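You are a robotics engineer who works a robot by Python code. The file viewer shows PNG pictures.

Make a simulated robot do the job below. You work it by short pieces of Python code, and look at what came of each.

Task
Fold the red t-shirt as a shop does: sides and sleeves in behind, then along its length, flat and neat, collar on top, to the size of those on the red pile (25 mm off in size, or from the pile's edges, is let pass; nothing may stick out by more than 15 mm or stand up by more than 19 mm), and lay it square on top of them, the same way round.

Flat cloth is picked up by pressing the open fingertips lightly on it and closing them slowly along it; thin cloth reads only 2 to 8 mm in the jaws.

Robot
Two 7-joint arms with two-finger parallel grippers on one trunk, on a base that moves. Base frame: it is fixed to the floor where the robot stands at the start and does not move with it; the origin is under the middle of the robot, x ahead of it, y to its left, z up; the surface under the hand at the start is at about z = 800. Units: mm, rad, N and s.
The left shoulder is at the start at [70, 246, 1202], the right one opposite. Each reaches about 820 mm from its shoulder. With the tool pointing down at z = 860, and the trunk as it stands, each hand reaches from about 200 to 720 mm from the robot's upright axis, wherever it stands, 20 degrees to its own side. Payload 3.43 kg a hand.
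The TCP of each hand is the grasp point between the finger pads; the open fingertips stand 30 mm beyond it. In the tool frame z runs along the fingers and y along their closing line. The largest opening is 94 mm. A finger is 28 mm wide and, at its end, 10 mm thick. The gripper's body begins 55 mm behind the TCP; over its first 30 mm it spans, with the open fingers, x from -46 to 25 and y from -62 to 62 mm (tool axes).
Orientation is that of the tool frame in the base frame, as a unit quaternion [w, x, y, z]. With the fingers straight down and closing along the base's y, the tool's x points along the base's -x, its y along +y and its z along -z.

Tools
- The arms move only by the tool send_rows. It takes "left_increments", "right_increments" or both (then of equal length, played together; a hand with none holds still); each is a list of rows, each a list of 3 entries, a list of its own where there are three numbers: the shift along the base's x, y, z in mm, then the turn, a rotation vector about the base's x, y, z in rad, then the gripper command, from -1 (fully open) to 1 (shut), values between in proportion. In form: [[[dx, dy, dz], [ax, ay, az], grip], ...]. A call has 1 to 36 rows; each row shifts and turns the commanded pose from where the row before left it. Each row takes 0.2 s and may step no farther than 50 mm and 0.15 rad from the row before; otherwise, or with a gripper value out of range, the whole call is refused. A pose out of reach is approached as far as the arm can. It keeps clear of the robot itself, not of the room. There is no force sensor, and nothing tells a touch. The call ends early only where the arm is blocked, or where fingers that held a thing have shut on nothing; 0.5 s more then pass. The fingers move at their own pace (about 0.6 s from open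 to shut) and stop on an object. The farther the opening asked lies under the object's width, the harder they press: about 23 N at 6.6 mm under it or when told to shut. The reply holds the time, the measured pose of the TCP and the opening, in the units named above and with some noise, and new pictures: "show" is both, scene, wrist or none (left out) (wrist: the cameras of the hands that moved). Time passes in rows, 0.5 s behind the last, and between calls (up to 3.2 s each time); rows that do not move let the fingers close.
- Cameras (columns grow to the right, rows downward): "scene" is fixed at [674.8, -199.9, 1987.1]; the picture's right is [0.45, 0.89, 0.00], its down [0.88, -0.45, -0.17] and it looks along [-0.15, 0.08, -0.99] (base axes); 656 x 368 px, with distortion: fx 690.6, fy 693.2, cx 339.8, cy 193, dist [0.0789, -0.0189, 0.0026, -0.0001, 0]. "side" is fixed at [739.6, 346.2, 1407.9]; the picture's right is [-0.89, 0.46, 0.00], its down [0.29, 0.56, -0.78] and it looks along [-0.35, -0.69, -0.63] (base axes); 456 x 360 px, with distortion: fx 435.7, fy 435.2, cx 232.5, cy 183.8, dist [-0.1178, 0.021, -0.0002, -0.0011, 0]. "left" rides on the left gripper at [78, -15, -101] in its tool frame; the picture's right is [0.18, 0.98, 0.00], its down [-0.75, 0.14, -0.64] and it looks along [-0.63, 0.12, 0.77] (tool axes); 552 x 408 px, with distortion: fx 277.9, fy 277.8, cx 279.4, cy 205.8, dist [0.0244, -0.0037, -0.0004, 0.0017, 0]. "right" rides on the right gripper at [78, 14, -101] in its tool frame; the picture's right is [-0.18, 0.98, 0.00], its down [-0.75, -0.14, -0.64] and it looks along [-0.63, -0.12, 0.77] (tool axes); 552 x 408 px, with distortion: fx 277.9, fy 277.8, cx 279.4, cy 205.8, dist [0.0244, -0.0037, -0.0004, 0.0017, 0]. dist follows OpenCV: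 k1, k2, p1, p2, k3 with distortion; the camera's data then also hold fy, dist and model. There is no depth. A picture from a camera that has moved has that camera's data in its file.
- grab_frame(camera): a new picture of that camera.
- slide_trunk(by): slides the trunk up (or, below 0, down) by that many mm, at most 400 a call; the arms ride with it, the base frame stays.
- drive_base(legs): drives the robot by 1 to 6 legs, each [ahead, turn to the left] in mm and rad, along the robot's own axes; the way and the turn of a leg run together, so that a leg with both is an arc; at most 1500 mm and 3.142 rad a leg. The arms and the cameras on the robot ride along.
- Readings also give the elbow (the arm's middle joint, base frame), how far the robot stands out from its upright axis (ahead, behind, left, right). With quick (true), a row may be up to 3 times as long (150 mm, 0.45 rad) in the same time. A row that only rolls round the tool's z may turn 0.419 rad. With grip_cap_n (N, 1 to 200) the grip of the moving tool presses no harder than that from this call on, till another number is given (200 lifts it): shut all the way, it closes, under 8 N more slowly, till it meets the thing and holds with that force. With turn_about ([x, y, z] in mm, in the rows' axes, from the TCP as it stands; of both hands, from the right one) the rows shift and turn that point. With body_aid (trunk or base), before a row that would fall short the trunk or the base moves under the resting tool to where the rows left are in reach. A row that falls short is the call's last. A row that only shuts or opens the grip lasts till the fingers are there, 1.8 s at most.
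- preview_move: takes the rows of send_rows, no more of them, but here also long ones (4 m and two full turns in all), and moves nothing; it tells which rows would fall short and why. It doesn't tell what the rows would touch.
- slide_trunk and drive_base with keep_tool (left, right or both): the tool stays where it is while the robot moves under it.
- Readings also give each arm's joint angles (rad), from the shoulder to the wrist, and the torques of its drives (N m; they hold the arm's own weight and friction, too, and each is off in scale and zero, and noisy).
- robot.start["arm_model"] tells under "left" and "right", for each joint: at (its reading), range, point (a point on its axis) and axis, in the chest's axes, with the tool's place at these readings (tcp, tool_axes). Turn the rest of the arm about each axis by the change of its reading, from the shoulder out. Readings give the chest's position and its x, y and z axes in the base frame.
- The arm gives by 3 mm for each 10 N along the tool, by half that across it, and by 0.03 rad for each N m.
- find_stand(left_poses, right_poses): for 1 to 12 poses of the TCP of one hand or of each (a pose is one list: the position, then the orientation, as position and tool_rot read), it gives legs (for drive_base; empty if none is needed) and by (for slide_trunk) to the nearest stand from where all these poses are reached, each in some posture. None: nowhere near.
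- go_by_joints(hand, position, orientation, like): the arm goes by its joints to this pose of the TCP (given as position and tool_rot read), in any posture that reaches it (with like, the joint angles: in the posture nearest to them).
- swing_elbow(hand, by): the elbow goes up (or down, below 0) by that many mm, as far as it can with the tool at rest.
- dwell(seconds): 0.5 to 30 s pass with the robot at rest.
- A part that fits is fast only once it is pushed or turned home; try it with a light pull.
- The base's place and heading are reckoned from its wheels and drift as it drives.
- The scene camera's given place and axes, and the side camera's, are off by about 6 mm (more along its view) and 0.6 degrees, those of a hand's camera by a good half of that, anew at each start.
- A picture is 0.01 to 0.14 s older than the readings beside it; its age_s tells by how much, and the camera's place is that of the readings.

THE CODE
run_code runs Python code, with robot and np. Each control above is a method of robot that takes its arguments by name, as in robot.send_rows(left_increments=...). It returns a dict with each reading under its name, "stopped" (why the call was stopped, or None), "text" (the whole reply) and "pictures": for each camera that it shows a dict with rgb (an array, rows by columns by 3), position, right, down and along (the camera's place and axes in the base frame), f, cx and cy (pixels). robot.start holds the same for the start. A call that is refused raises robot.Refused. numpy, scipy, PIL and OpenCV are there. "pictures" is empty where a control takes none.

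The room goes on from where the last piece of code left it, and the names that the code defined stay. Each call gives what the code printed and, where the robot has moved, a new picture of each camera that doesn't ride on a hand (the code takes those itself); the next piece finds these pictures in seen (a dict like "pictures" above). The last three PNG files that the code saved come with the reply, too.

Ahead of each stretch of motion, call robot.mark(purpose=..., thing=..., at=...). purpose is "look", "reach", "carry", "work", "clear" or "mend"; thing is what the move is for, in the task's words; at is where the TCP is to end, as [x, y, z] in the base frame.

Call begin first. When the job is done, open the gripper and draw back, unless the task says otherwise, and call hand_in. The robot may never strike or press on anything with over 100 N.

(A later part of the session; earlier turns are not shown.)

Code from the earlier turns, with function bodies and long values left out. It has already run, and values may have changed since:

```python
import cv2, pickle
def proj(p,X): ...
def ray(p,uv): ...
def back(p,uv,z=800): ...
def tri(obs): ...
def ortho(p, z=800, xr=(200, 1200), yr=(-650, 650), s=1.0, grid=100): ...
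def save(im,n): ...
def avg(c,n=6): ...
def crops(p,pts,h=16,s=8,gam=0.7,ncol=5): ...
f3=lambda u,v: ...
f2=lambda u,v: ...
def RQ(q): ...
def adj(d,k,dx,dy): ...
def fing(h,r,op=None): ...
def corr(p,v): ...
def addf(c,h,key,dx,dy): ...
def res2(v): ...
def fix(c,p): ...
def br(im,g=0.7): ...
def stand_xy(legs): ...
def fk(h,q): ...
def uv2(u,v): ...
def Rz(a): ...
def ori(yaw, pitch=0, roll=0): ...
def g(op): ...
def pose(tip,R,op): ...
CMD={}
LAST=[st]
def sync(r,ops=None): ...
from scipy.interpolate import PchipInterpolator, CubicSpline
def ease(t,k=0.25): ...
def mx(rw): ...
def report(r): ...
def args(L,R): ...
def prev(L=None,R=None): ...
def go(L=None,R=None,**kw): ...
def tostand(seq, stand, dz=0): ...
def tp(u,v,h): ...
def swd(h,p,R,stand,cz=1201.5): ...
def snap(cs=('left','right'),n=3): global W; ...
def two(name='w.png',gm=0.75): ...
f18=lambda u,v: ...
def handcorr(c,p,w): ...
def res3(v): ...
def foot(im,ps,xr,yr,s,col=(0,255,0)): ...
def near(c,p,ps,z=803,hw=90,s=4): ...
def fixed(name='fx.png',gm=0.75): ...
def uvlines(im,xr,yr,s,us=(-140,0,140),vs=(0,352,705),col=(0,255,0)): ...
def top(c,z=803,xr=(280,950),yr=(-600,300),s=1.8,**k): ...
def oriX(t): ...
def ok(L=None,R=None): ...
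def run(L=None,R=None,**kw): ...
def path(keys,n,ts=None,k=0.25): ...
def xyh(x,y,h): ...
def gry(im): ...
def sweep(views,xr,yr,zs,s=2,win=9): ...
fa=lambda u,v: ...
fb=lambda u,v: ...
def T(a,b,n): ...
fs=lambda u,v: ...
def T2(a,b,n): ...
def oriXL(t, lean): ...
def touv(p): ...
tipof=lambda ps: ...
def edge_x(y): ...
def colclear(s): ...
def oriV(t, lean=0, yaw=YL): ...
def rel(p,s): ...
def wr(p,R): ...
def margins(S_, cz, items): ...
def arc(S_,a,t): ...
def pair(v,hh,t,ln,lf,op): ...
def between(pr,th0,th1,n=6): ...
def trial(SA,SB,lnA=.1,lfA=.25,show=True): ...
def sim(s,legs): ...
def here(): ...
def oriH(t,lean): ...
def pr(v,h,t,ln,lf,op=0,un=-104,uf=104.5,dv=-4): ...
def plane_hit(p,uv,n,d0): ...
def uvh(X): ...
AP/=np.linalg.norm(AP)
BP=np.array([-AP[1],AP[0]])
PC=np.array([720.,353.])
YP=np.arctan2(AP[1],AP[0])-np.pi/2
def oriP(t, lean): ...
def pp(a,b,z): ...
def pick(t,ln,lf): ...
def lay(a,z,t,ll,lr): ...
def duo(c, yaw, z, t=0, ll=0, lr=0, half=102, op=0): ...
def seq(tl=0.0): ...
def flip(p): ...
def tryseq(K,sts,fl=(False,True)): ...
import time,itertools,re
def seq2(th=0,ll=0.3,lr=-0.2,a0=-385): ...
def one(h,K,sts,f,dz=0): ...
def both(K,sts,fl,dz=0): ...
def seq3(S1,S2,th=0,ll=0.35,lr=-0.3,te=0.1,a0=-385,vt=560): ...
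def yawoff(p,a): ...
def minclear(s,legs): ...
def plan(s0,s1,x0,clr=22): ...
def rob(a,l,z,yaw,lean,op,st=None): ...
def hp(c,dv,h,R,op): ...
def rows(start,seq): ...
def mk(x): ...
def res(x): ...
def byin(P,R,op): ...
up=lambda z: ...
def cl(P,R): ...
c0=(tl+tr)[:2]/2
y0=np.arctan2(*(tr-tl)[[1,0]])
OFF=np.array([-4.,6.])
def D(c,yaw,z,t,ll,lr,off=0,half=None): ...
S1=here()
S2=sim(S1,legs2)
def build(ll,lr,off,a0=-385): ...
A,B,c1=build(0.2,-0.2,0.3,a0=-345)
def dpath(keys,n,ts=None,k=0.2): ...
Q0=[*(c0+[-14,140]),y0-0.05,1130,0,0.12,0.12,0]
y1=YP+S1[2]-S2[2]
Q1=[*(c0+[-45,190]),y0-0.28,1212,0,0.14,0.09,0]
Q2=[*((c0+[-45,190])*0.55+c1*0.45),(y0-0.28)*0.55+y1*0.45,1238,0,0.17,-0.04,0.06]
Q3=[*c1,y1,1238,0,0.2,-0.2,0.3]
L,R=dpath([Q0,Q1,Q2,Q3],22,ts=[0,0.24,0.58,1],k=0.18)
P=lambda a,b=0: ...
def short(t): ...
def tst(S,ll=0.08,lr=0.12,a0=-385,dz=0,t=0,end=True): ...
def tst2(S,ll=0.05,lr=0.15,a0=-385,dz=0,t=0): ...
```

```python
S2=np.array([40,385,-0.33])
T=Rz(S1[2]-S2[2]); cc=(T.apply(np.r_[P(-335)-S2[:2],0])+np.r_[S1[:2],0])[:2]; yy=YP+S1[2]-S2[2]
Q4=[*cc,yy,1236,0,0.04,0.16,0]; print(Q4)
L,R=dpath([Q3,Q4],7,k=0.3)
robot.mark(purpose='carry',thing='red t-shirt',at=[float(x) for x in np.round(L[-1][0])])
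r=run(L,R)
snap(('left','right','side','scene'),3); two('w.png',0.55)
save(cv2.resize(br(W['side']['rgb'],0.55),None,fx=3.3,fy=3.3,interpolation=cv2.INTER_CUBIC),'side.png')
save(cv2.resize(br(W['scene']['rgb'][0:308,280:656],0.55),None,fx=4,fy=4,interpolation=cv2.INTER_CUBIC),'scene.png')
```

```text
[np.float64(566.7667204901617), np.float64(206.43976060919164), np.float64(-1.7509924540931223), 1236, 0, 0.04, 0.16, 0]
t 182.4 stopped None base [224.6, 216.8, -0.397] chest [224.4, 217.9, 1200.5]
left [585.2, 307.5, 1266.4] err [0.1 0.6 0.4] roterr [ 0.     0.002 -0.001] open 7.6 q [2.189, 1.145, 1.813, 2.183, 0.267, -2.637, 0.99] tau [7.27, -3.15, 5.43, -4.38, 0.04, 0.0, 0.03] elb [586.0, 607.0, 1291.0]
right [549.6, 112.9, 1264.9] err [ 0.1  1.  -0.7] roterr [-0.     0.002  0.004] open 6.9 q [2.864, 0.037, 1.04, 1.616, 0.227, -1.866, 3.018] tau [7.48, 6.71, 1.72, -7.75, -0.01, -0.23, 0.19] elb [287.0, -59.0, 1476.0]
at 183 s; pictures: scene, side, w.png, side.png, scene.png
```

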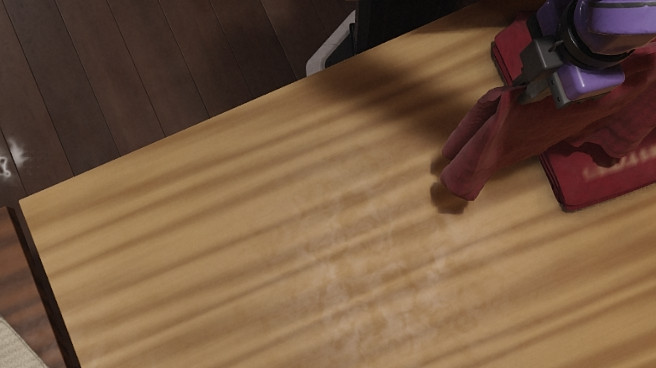

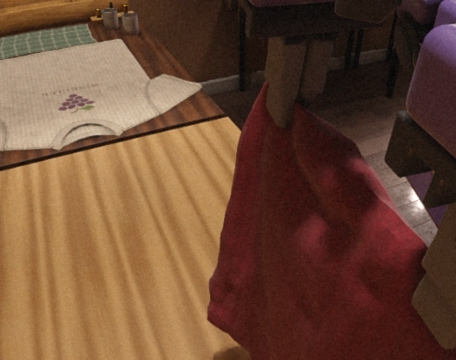

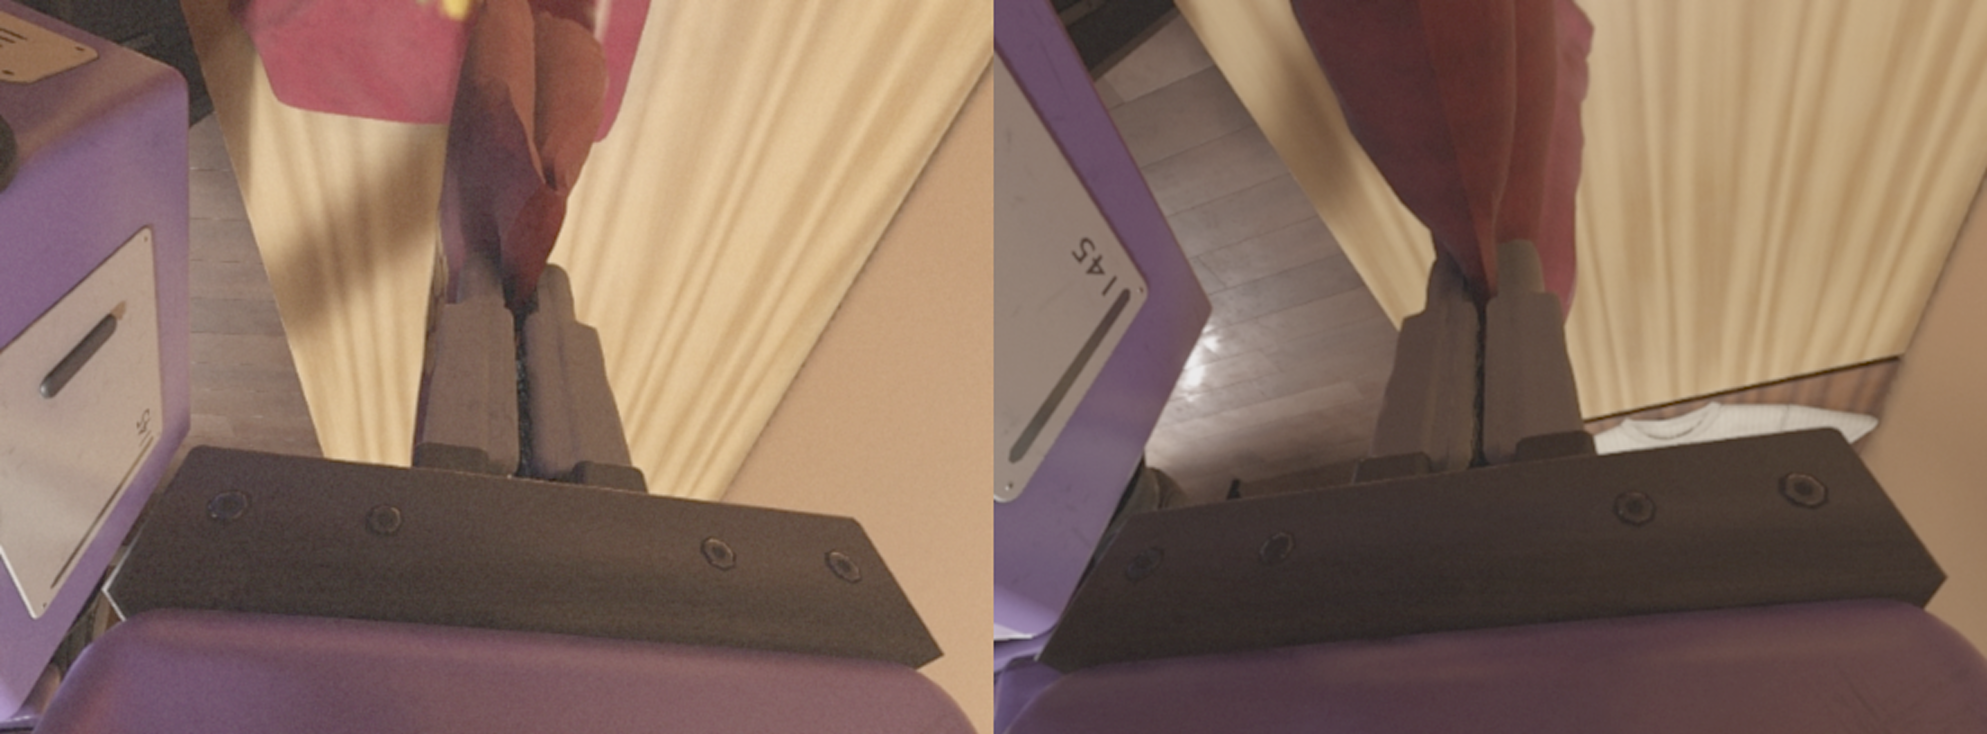

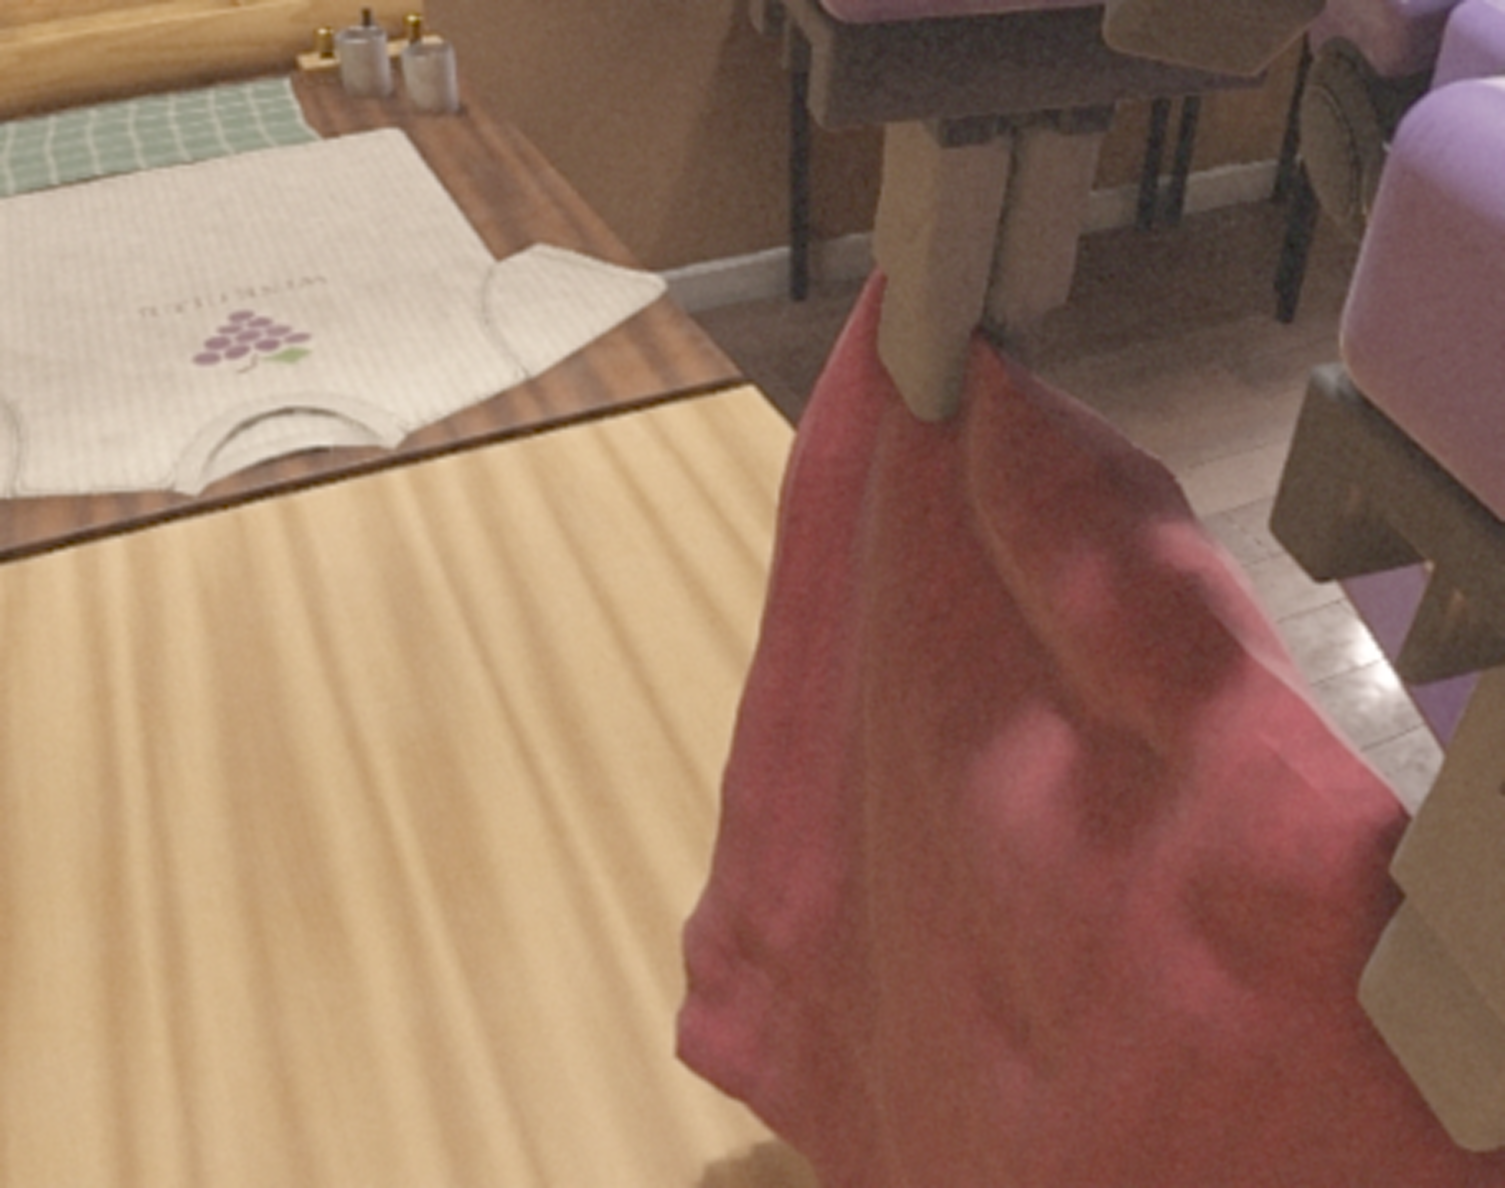

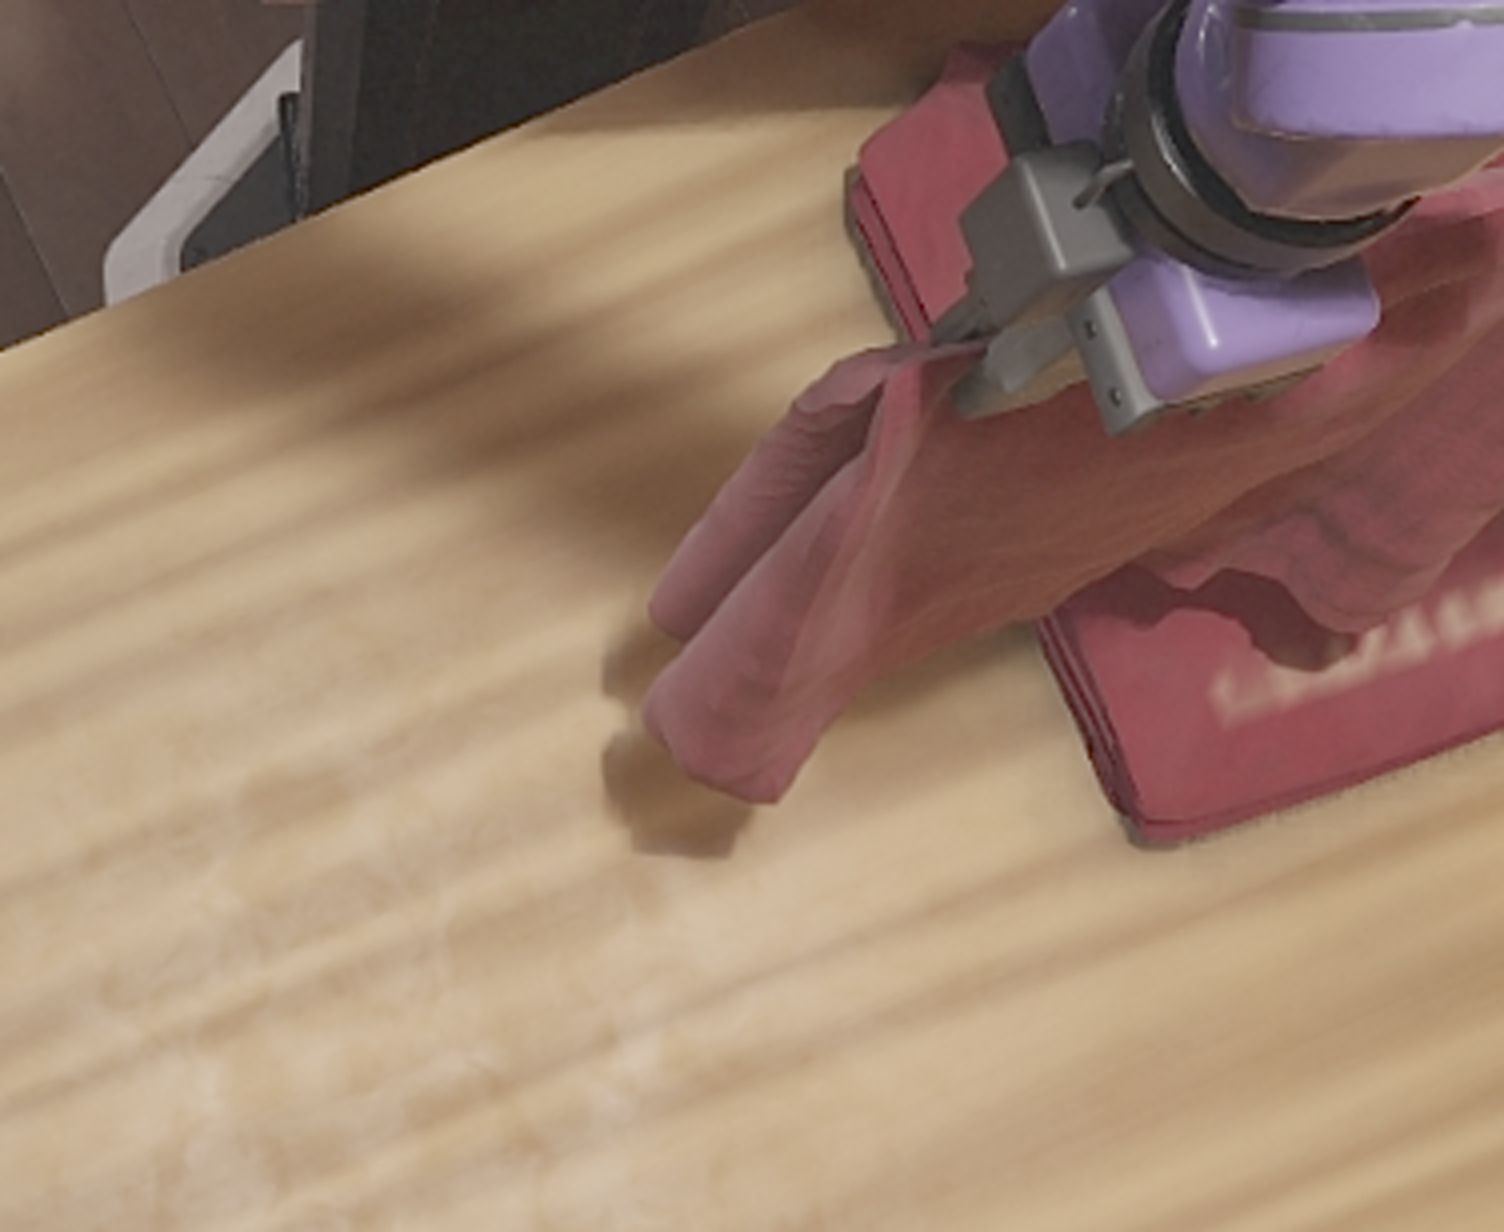

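```python
s=here(); d=S2[:2]-s[:2]; hb=np.arctan2(-d[1],-d[0])
legs=[[0,round(float(hb-s[2]),3)],[round(float(-np.linalg.norm(d)),1),0],[0,round(float(S2[2]-hb),3)]]
print(legs,minclear(s,legs))
robot.mark(purpose='carry',thing='red t-shirt',at=[float(x) for x in np.round(D(P(-335),YP,1236,0,0.04,0.16)[0][0])])
r=robot.drive_base(legs=legs)
LAST.append(r); sync(r); report(r); print(r['text'][:400] if r['stopped'] else '')
snap(('left','right','side','scene'),4); two('w.png',0.55)
save(cv2.resize(br(W['scene']['rgb'][0:308,280:656],0.55),None,fx=4,fy=4,interpolation=cv2.INTER_CUBIC),'scene.png')
save(np.hstack([br(ortho(W[c],851,(300,780),(180,600),1.5,50),0.6) for c in('scene','left','right')]),'o.png')
```

```text
[[0, -0.339], [-248.8, 0], [0, 0.406]] 28.81802307676702
t 188.2 stopped None base [36.1, 387.6, -0.341] chest [39.3, 385.0, 1200.5]
left [394.4, 493.9, 1266.4] err [0. 0. 0.] roterr [0. 0. 0.] open 7.6 q [2.19, 1.145, 1.812, 2.183, 0.265, -2.635, 0.986] tau [7.8, -2.39, 5.14, -4.78, 0.12, -0.09, 0.16] elb [379.0, 793.0, 1291.0]
right [369.7, 297.9, 1265.2] err [0. 0. 0.] roterr [0. 0. 0.] open 6.9 q [2.866, 0.035, 1.038, 1.616, 0.23, -1.864, 3.014] tau [7.89, 6.77, 1.85, -7.82, -0.07, -0.19, 0.02] elb [116.0, 113.0, 1476.0]
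at 189 s; pictures: scene, side, w.png, scene.png, o.png
```

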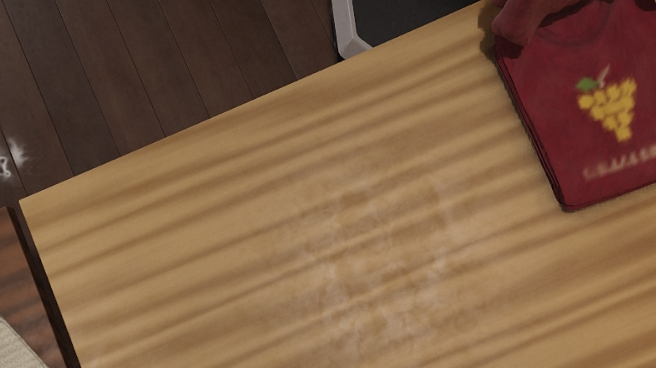

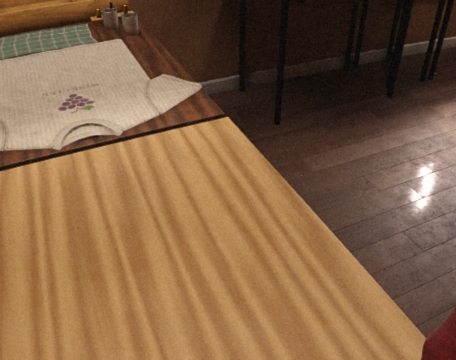

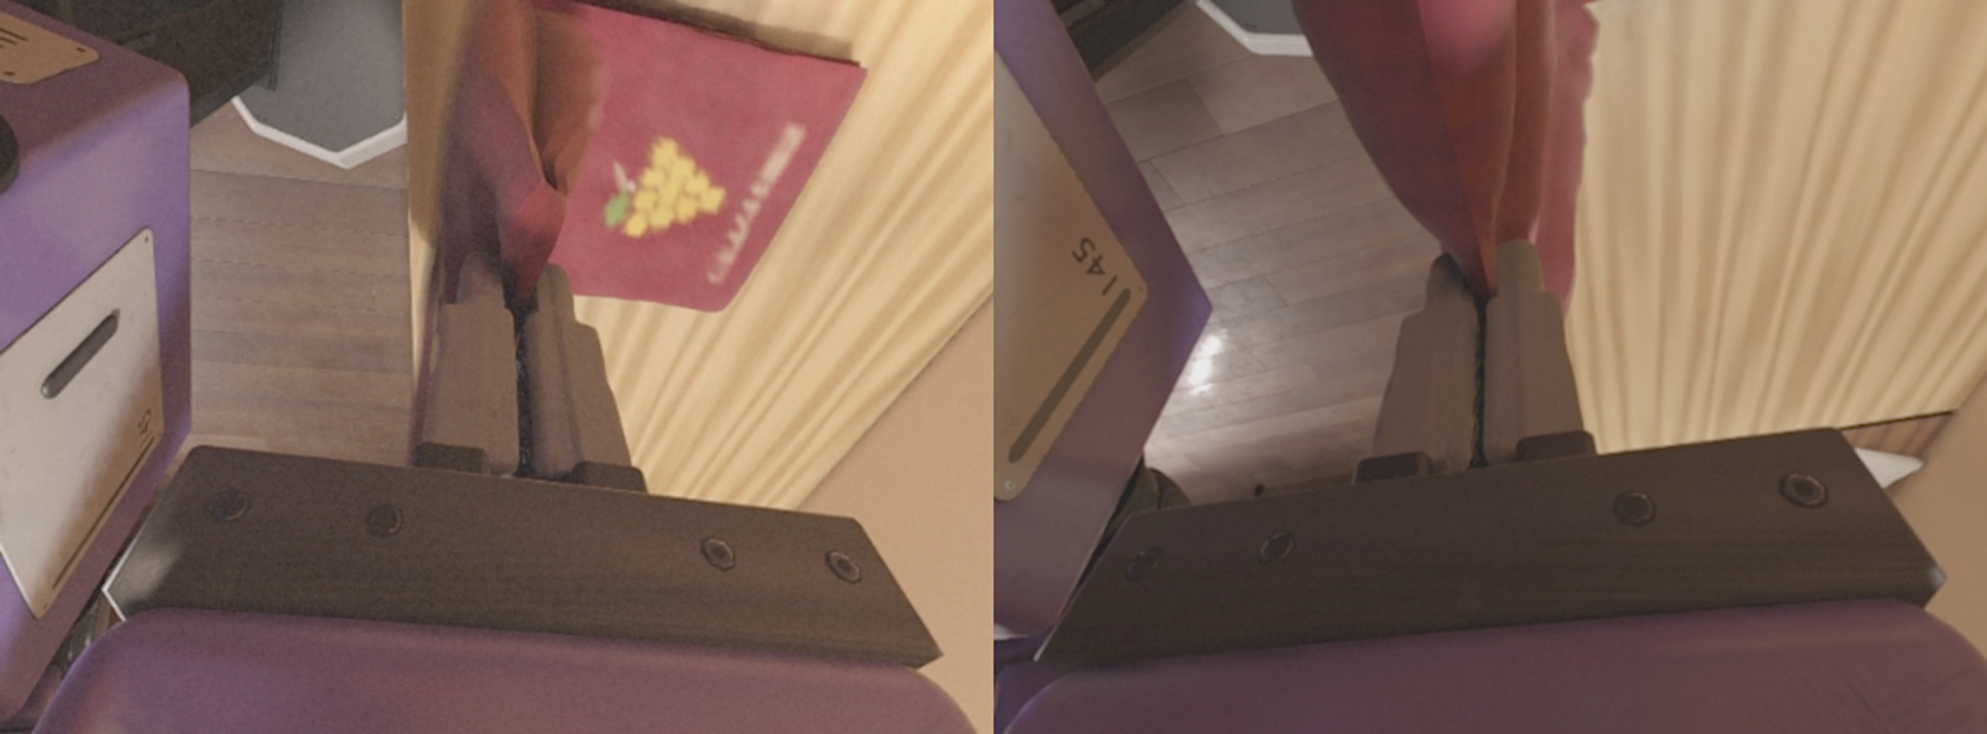

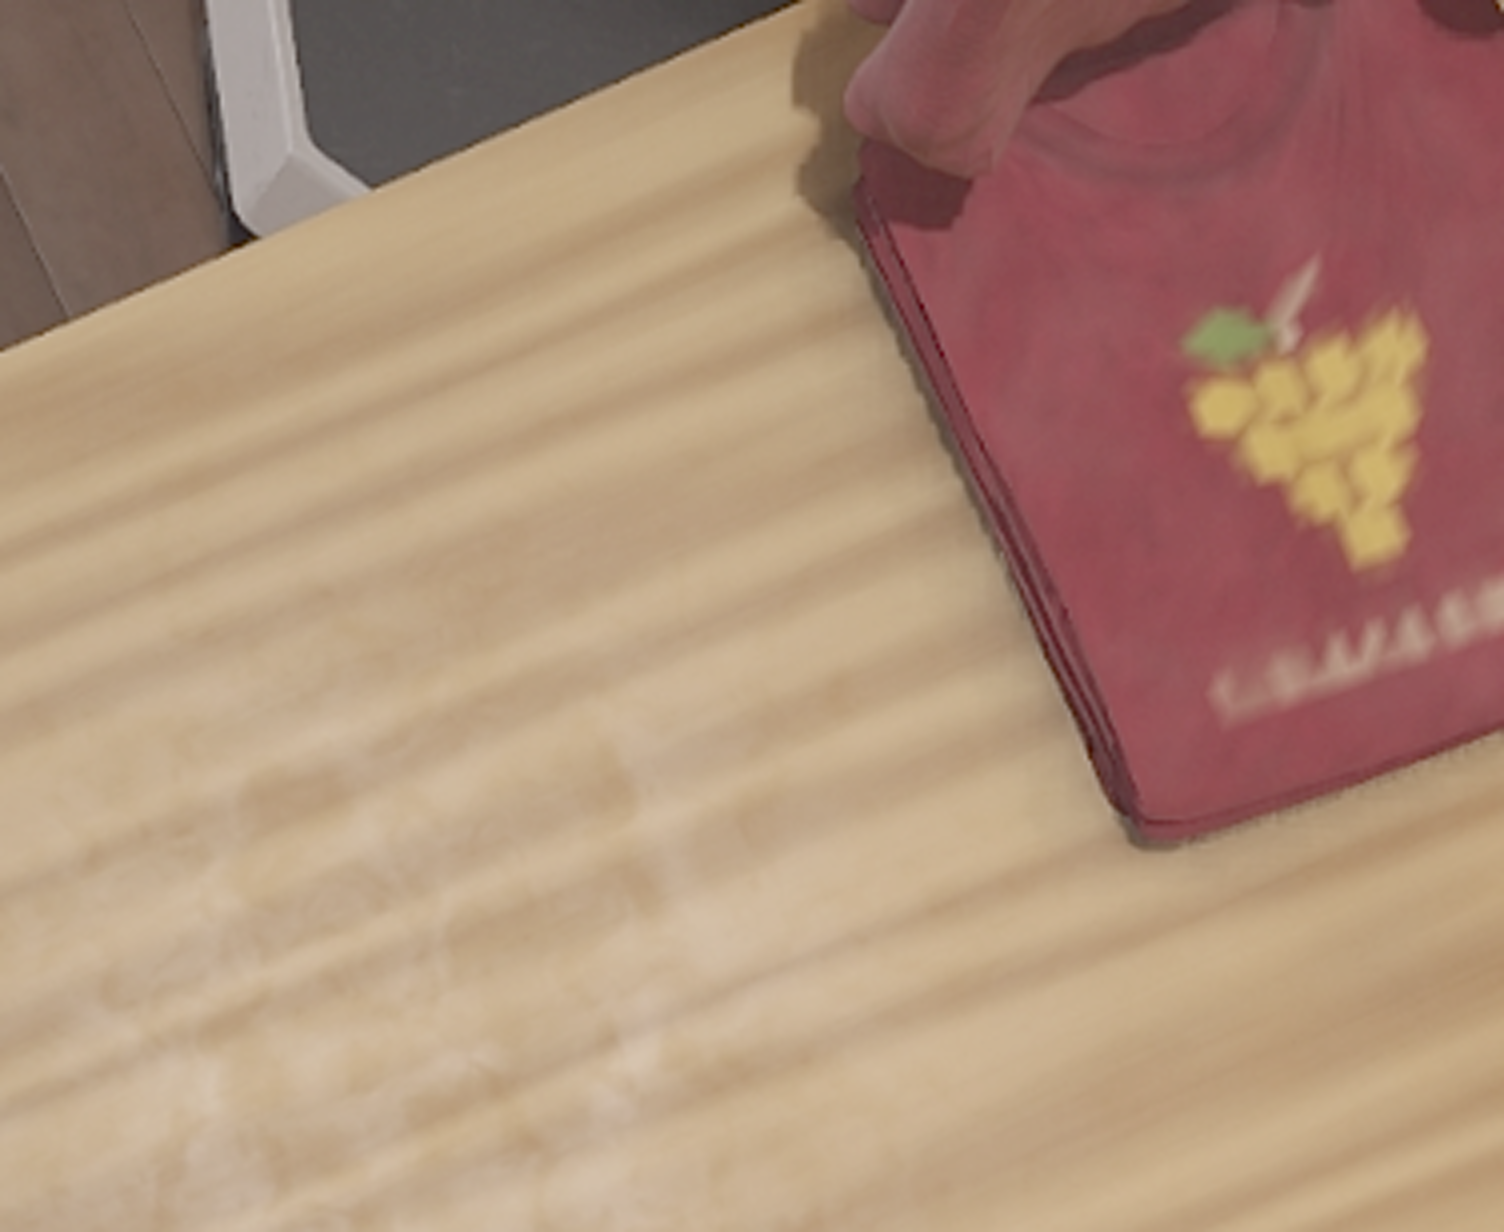

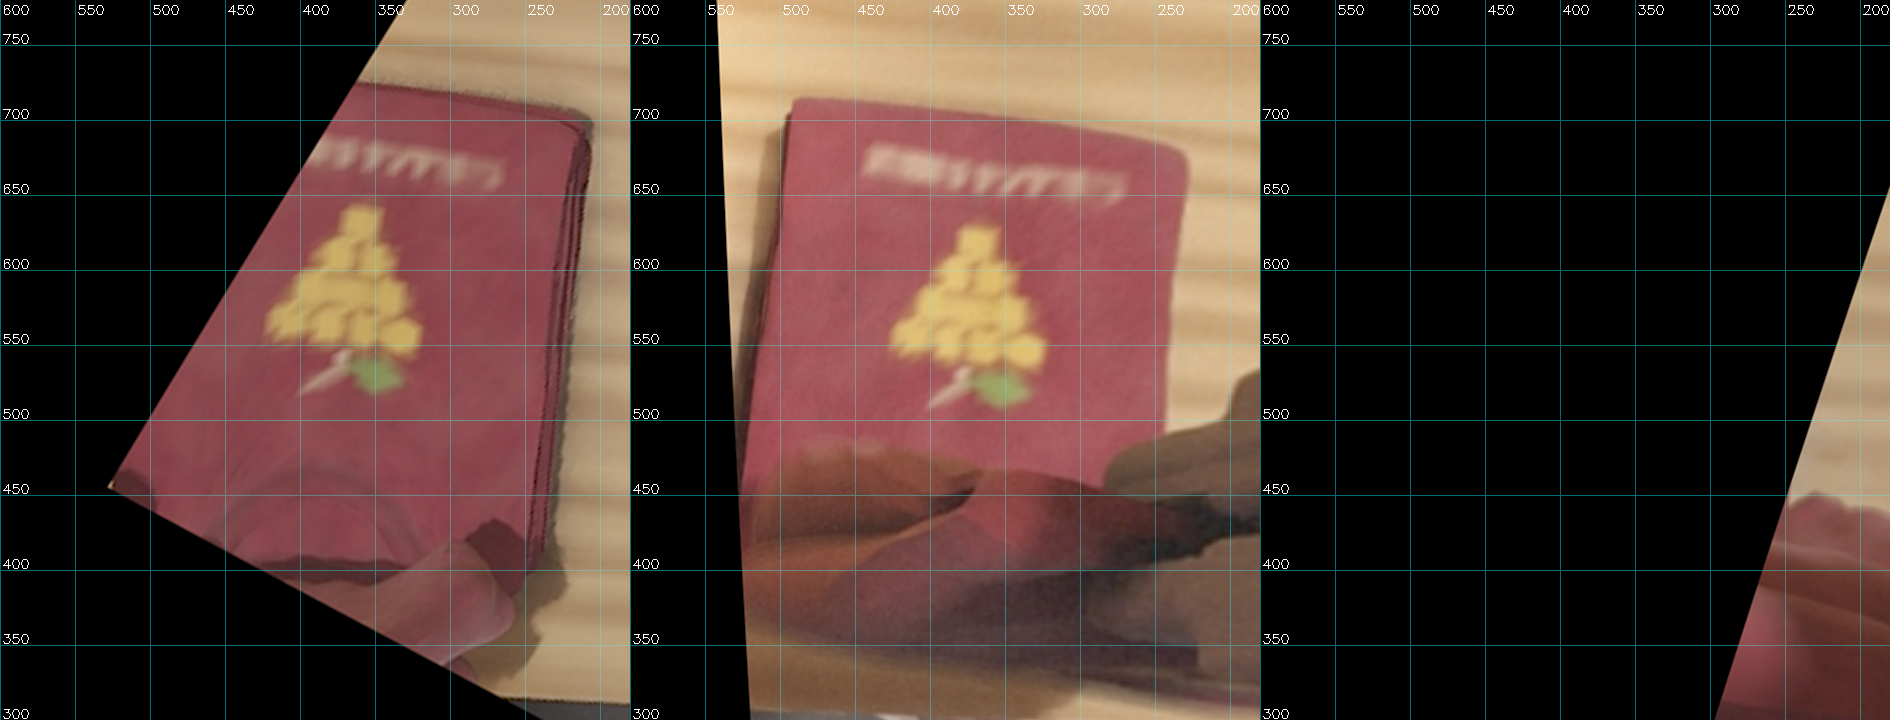

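```python
OFF=np.array([-10.,6.])
for uv in [(492.5,26),(526,43),(498,4)]:
    for b in (-150,-135,-120):
        X=plane_hit(W['scene'],uv,np.r_[BP,0],BP@PC+b); print(uv,b,np.round([(X[:2]-PC)@AP,X[2]]),end=' ; ')
    print()
tl,tr=tipof(CMD['left']),tipof(CMD['right']); cc=(tl+tr)[:2]/2; yy=np.arctan2(*(tr-tl)[[1,0]])
print(cc,yy-YP,(cc-OFF-PC)@AP,(cc-OFF-PC)@BP,tl[2])
Q5=[*cc,yy,1236,0,0.04,0.16,0]
def QQ(a,z,t=0,ll=0.05,lr=0.15,b=0): return [*P(a,b),YP,z,t,ll,lr,0]
for a0 in (-395,-410,-425):
    L,R=dpath([Q5,QQ(a0+12,1228),QQ(a0,1200),QQ(a0+30,1175),QQ(-310,1130),QQ(-215,1045)],22,ts=[0,0.18,0.3,0.44,0.68,1],k=0.15)
    prev(L,R)
```

```text
(492.5, 26) -150 [-324.  903.] ; (492.5, 26) -135 [-337.  862.] ; (492.5, 26) -120 [-349.  822.] ; 
(526, 43) -150 [-250.  999.] ; (526, 43) -135 [-261.  962.] ; (526, 43) -120 [-271.  926.] ; 
(498, 4) -150 [-335.  962.] ; (498, 4) -135 [-348.  923.] ; (498, 4) -120 [-362.  885.] ; 
[381.63792625 392.97845325] -0.012027269489316206 -330.0986285511613 -3.3289921542987964 1236.42214066422
{'left_increments': (np.float64(22.2), np.float64(0.005)), 'right_increments': (np.float64(22.2), np.float64(0.005))} right hand would fall short: row 5 (row 5: joint 1, 7 at its end (1 is at the shoulder); short by 12.0 mm and 0.0 rad; another posture of the arm reaches the last pose; with body_aid the robot looks for a place from which the rows are in reach)
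{'left_increments': (np.float64(21.7), np.float64(0.005)), 'right_increments': (np.float64(21.7), np.float64(0.005))} right hand would fall short: row 4, 5 (row 4: joint 1, 7 at its end (1 is at the shoulder); short by 18.0 mm and 0.0 rad; another posture of the arm reaches the last pose; with body_aid the robot looks for a place from which the rows are in reach)
{'left_increments': (np.float64(24.4), np.float64(0.005)), 'right_increments': (np.float64(23.7), np.float64(0.005))} right hand would fall short: row 3, 4, 5 (row 3: joint 1, 7 at its end (1 is at the shoulder); short by 9.0 mm and 0.0 rad; another posture of the arm reaches the last pose; with body_aid the robot looks for a place from which the rows are in reach)
at 190 s; pictures: scene, side
```

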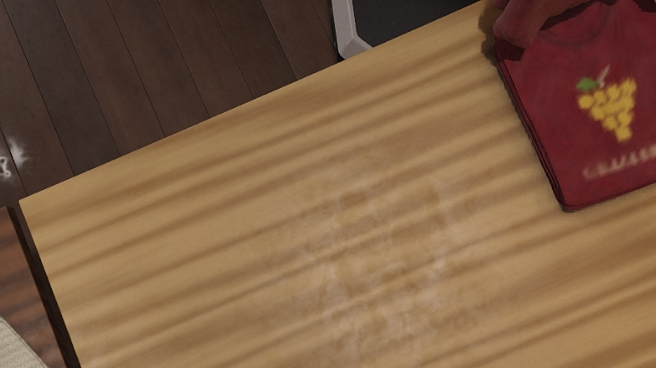

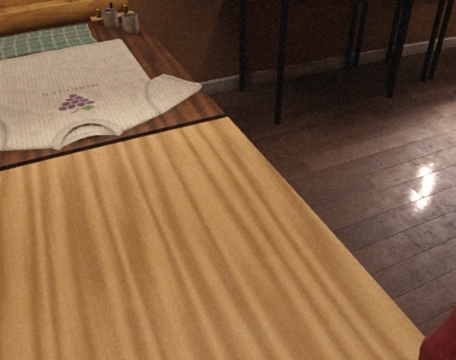

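```python
for tt in (0.15,0.22):
    K=[Q5,QQ(-392,1222,tt*0.8),QQ(-412,1190,tt),QQ(-388,1163,tt*0.8),QQ(-310,1118,0.05),QQ(-215,1045,0)]
    L,R=dpath(K,22,ts=[0,0.2,0.33,0.46,0.7,1],k=0.15)
    prev(L,R)
```

```text
{'left_increments': (np.float64(21.2), np.float64(0.033)), 'right_increments': (np.float64(21.2), np.float64(0.033))} every row is in reach
{'left_increments': (np.float64(21.2), np.float64(0.048)), 'right_increments': (np.float64(21.2), np.float64(0.048))} every row is in reach
at 190 s; pictures: scene, side
```

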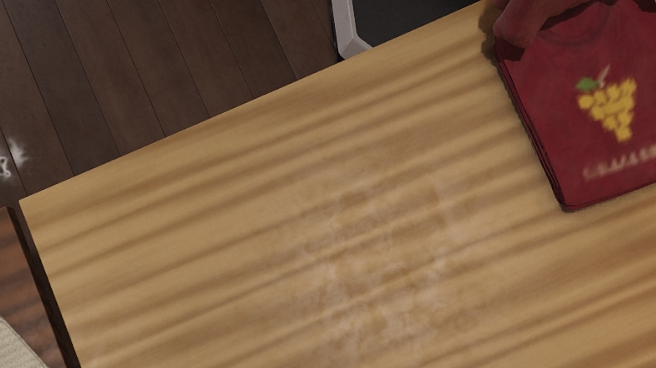

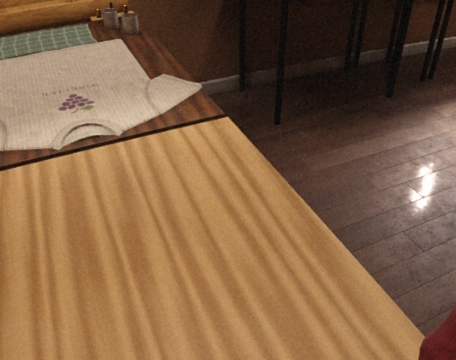

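```python
tt=0.18
K=[Q5,QQ(-392,1222,tt*0.8),QQ(-412,1190,tt),QQ(-388,1163,tt*0.8),QQ(-305,1118,0.05),QQ(-200,1040,0)]
L,R=dpath(K,22,ts=[0,0.2,0.33,0.46,0.7,1],k=0.15); Q6=K[-1]
robot.mark(purpose='carry',thing='red t-shirt',at=[float(x) for x in np.round(L[-1][0])])
r=run(L,R)
snap(('left','right','scene'),4); two('w.png',0.55)
save(cv2.resize(br(W['scene']['rgb'][0:240,416:656],0.55),None,fx=5,fy=5,interpolation=cv2.INTER_CUBIC),'scene.png')
save(np.hstack([br(ortho(W[c],865,(280,780),(180,600),1.5,50),0.6) for c in('scene','left','right')]),'o.png')
```

```text
t 194.7 stopped None base [36.1, 387.6, -0.341] chest [39.2, 385.7, 1199.8]
left [522.8, 484.0, 1070.0] err [-0.   0.7  0. ] roterr [-0.004  0.003 -0.002] open 7.6 q [1.566, 1.218, 1.759, 2.128, -0.749, -2.07, 0.274] tau [10.68, 1.32, 8.31, -0.42, -0.06, 0.06, 0.08] elb [394.0, 799.0, 1205.0]
right [500.3, 286.1, 1069.7] err [-0.1  0.3  0. ] roterr [-0.     0.003 -0.001] open 6.9 q [2.414, -0.258, 0.768, 1.389, -0.101, -1.398, 2.723] tau [13.47, 6.91, 2.45, -6.52, -0.17, -0.09, -0.02] elb [242.0, 152.0, 1391.0]
at 195 s; pictures: scene, side, w.png, scene.png, o.png
```

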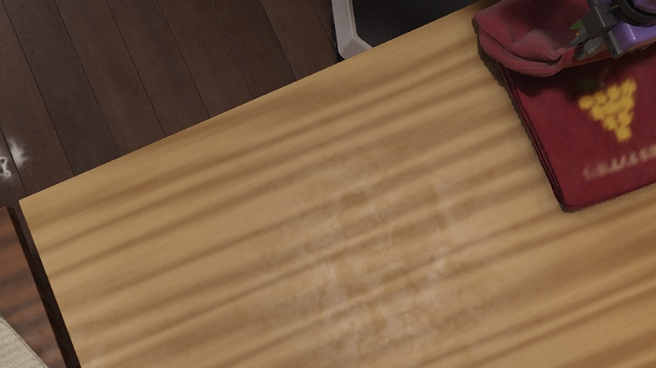

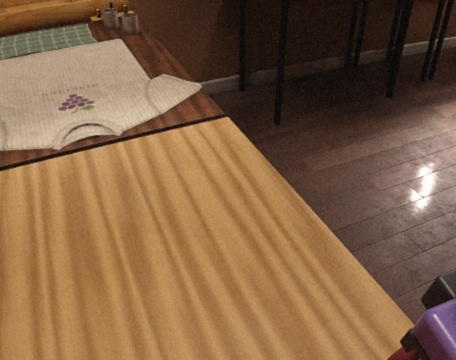

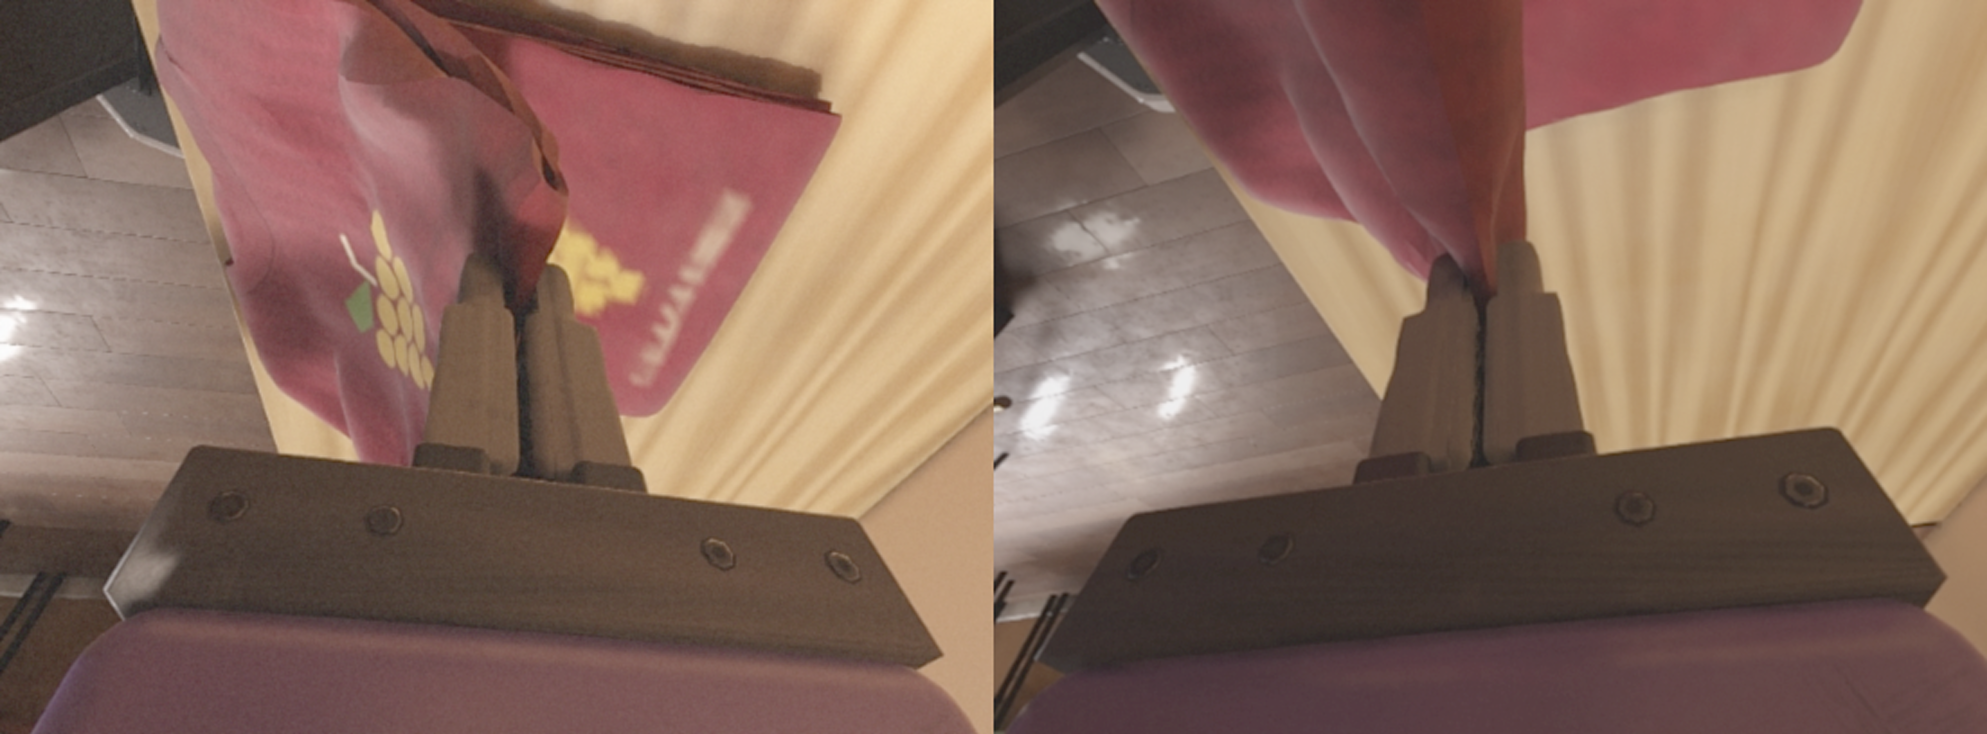

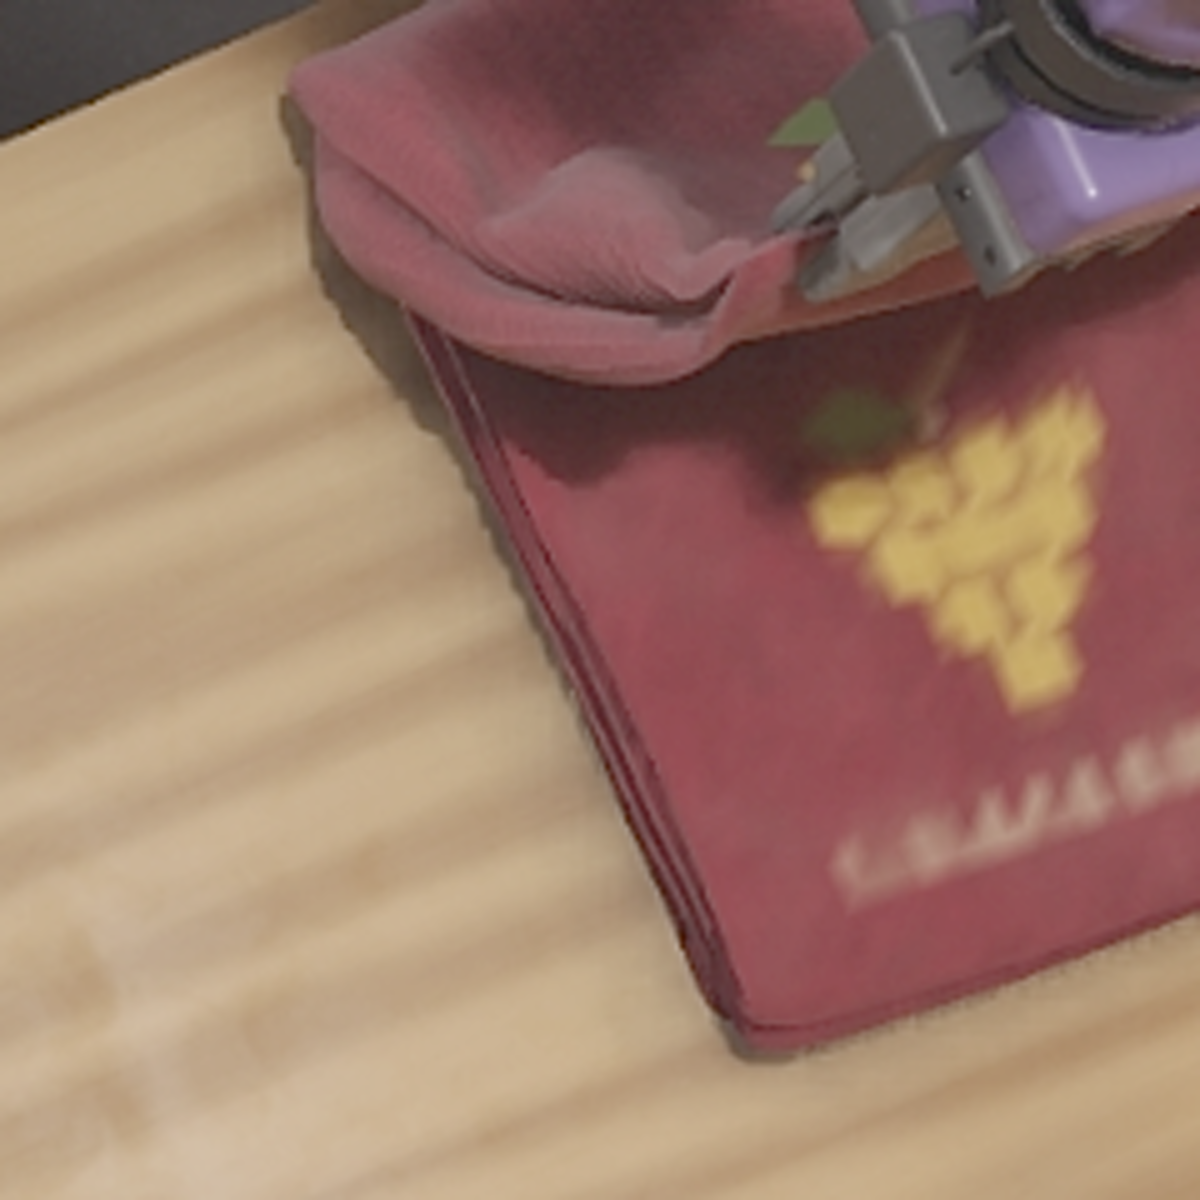

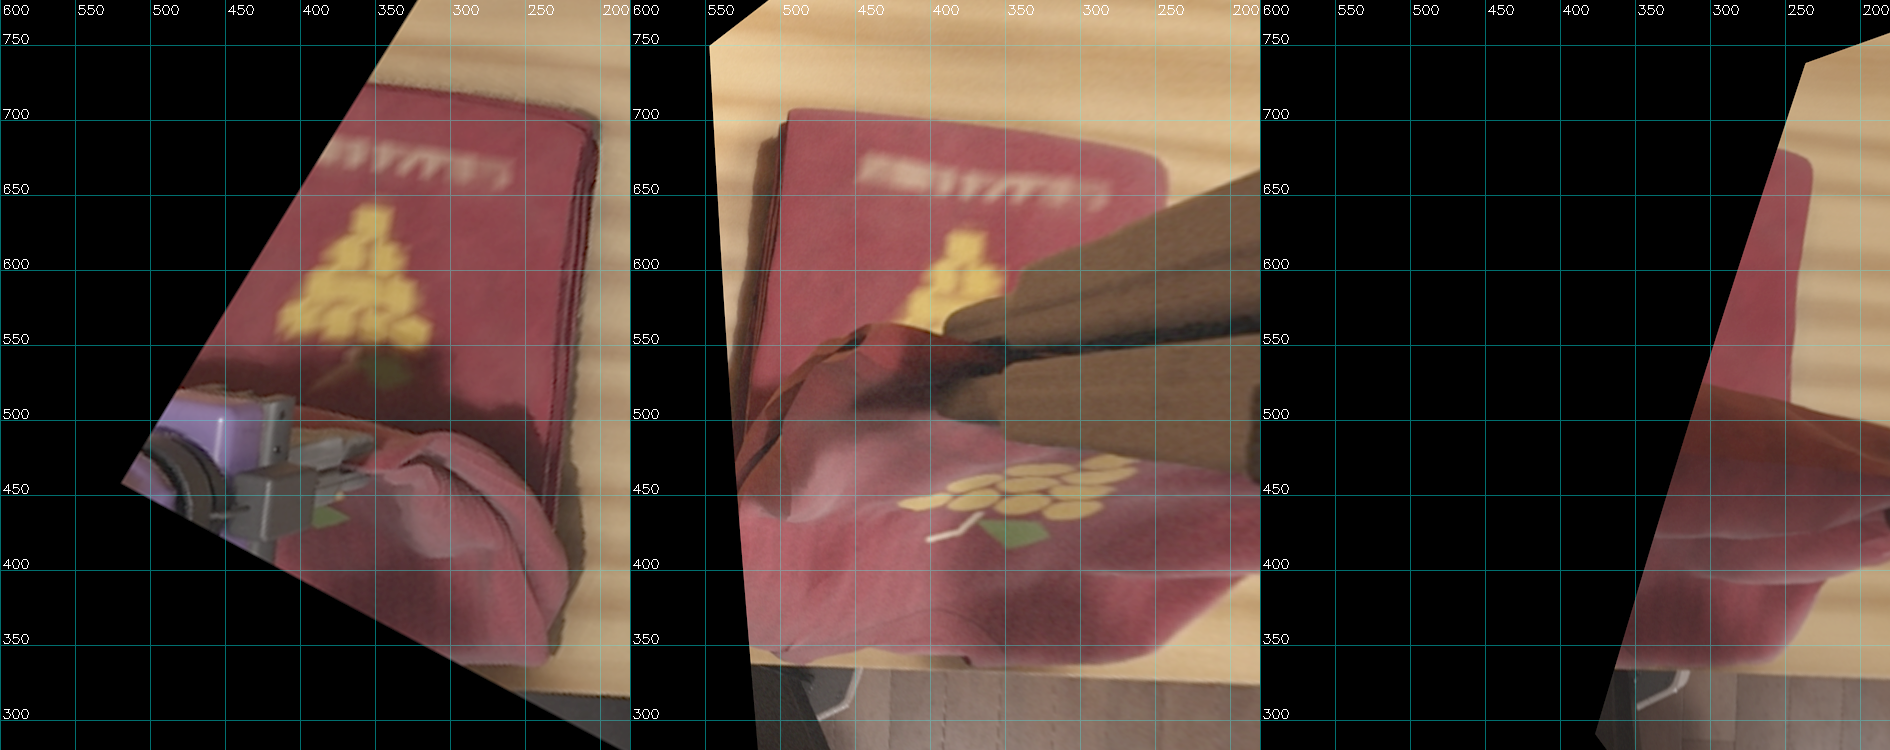

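```python
print(LAST[-1]['clock'],np.round(tipof(CMD['left'])),np.round(tipof(CMD['right'])),here())
for leg in ([140,0.2],[160,0.25]):
    sts=[sim(here(),[[leg[0]*f_,leg[1]*f_]]) for f_ in (0.25,0.5,0.75,1)]; S3=sts[-1]
    L,R=dpath([Q6,QQ(-105,965,0.1),QQ(-45,910,0.25),QQ(-12,880,0.4)],10)
    prev([tostand([CMD['left']],s)[0] for s in sts]+tostand(L,S3),[tostand([CMD['right']],s)[0] for s in sts]+tostand(R,S3))
    print(S3.round(2),colclear(S3),swd('left',*L[-1][:2],S3),swd('right',*R[-1][:2],S3))
```

```text
194.7 [ 523.  482. 1040.] [ 500.  281. 1040.] [ 39.2   385.7    -0.341]
{'left_increments': (np.float64(45.6), np.float64(0.06)), 'right_increments': (np.float64(45.6), np.float64(0.06))} every row is in reach
[174.93 352.34  -0.14] 164.20540912402922 544.8505623805033 606.55018497911
{'left_increments': (np.float64(45.6), np.float64(0.063)), 'right_increments': (np.float64(46.6), np.float64(0.063))} every row is in reach
[195.08 351.5   -0.09] 150.4360619777821 537.9175033822448 575.7532013869048
at 195 s; pictures: scene, side
```

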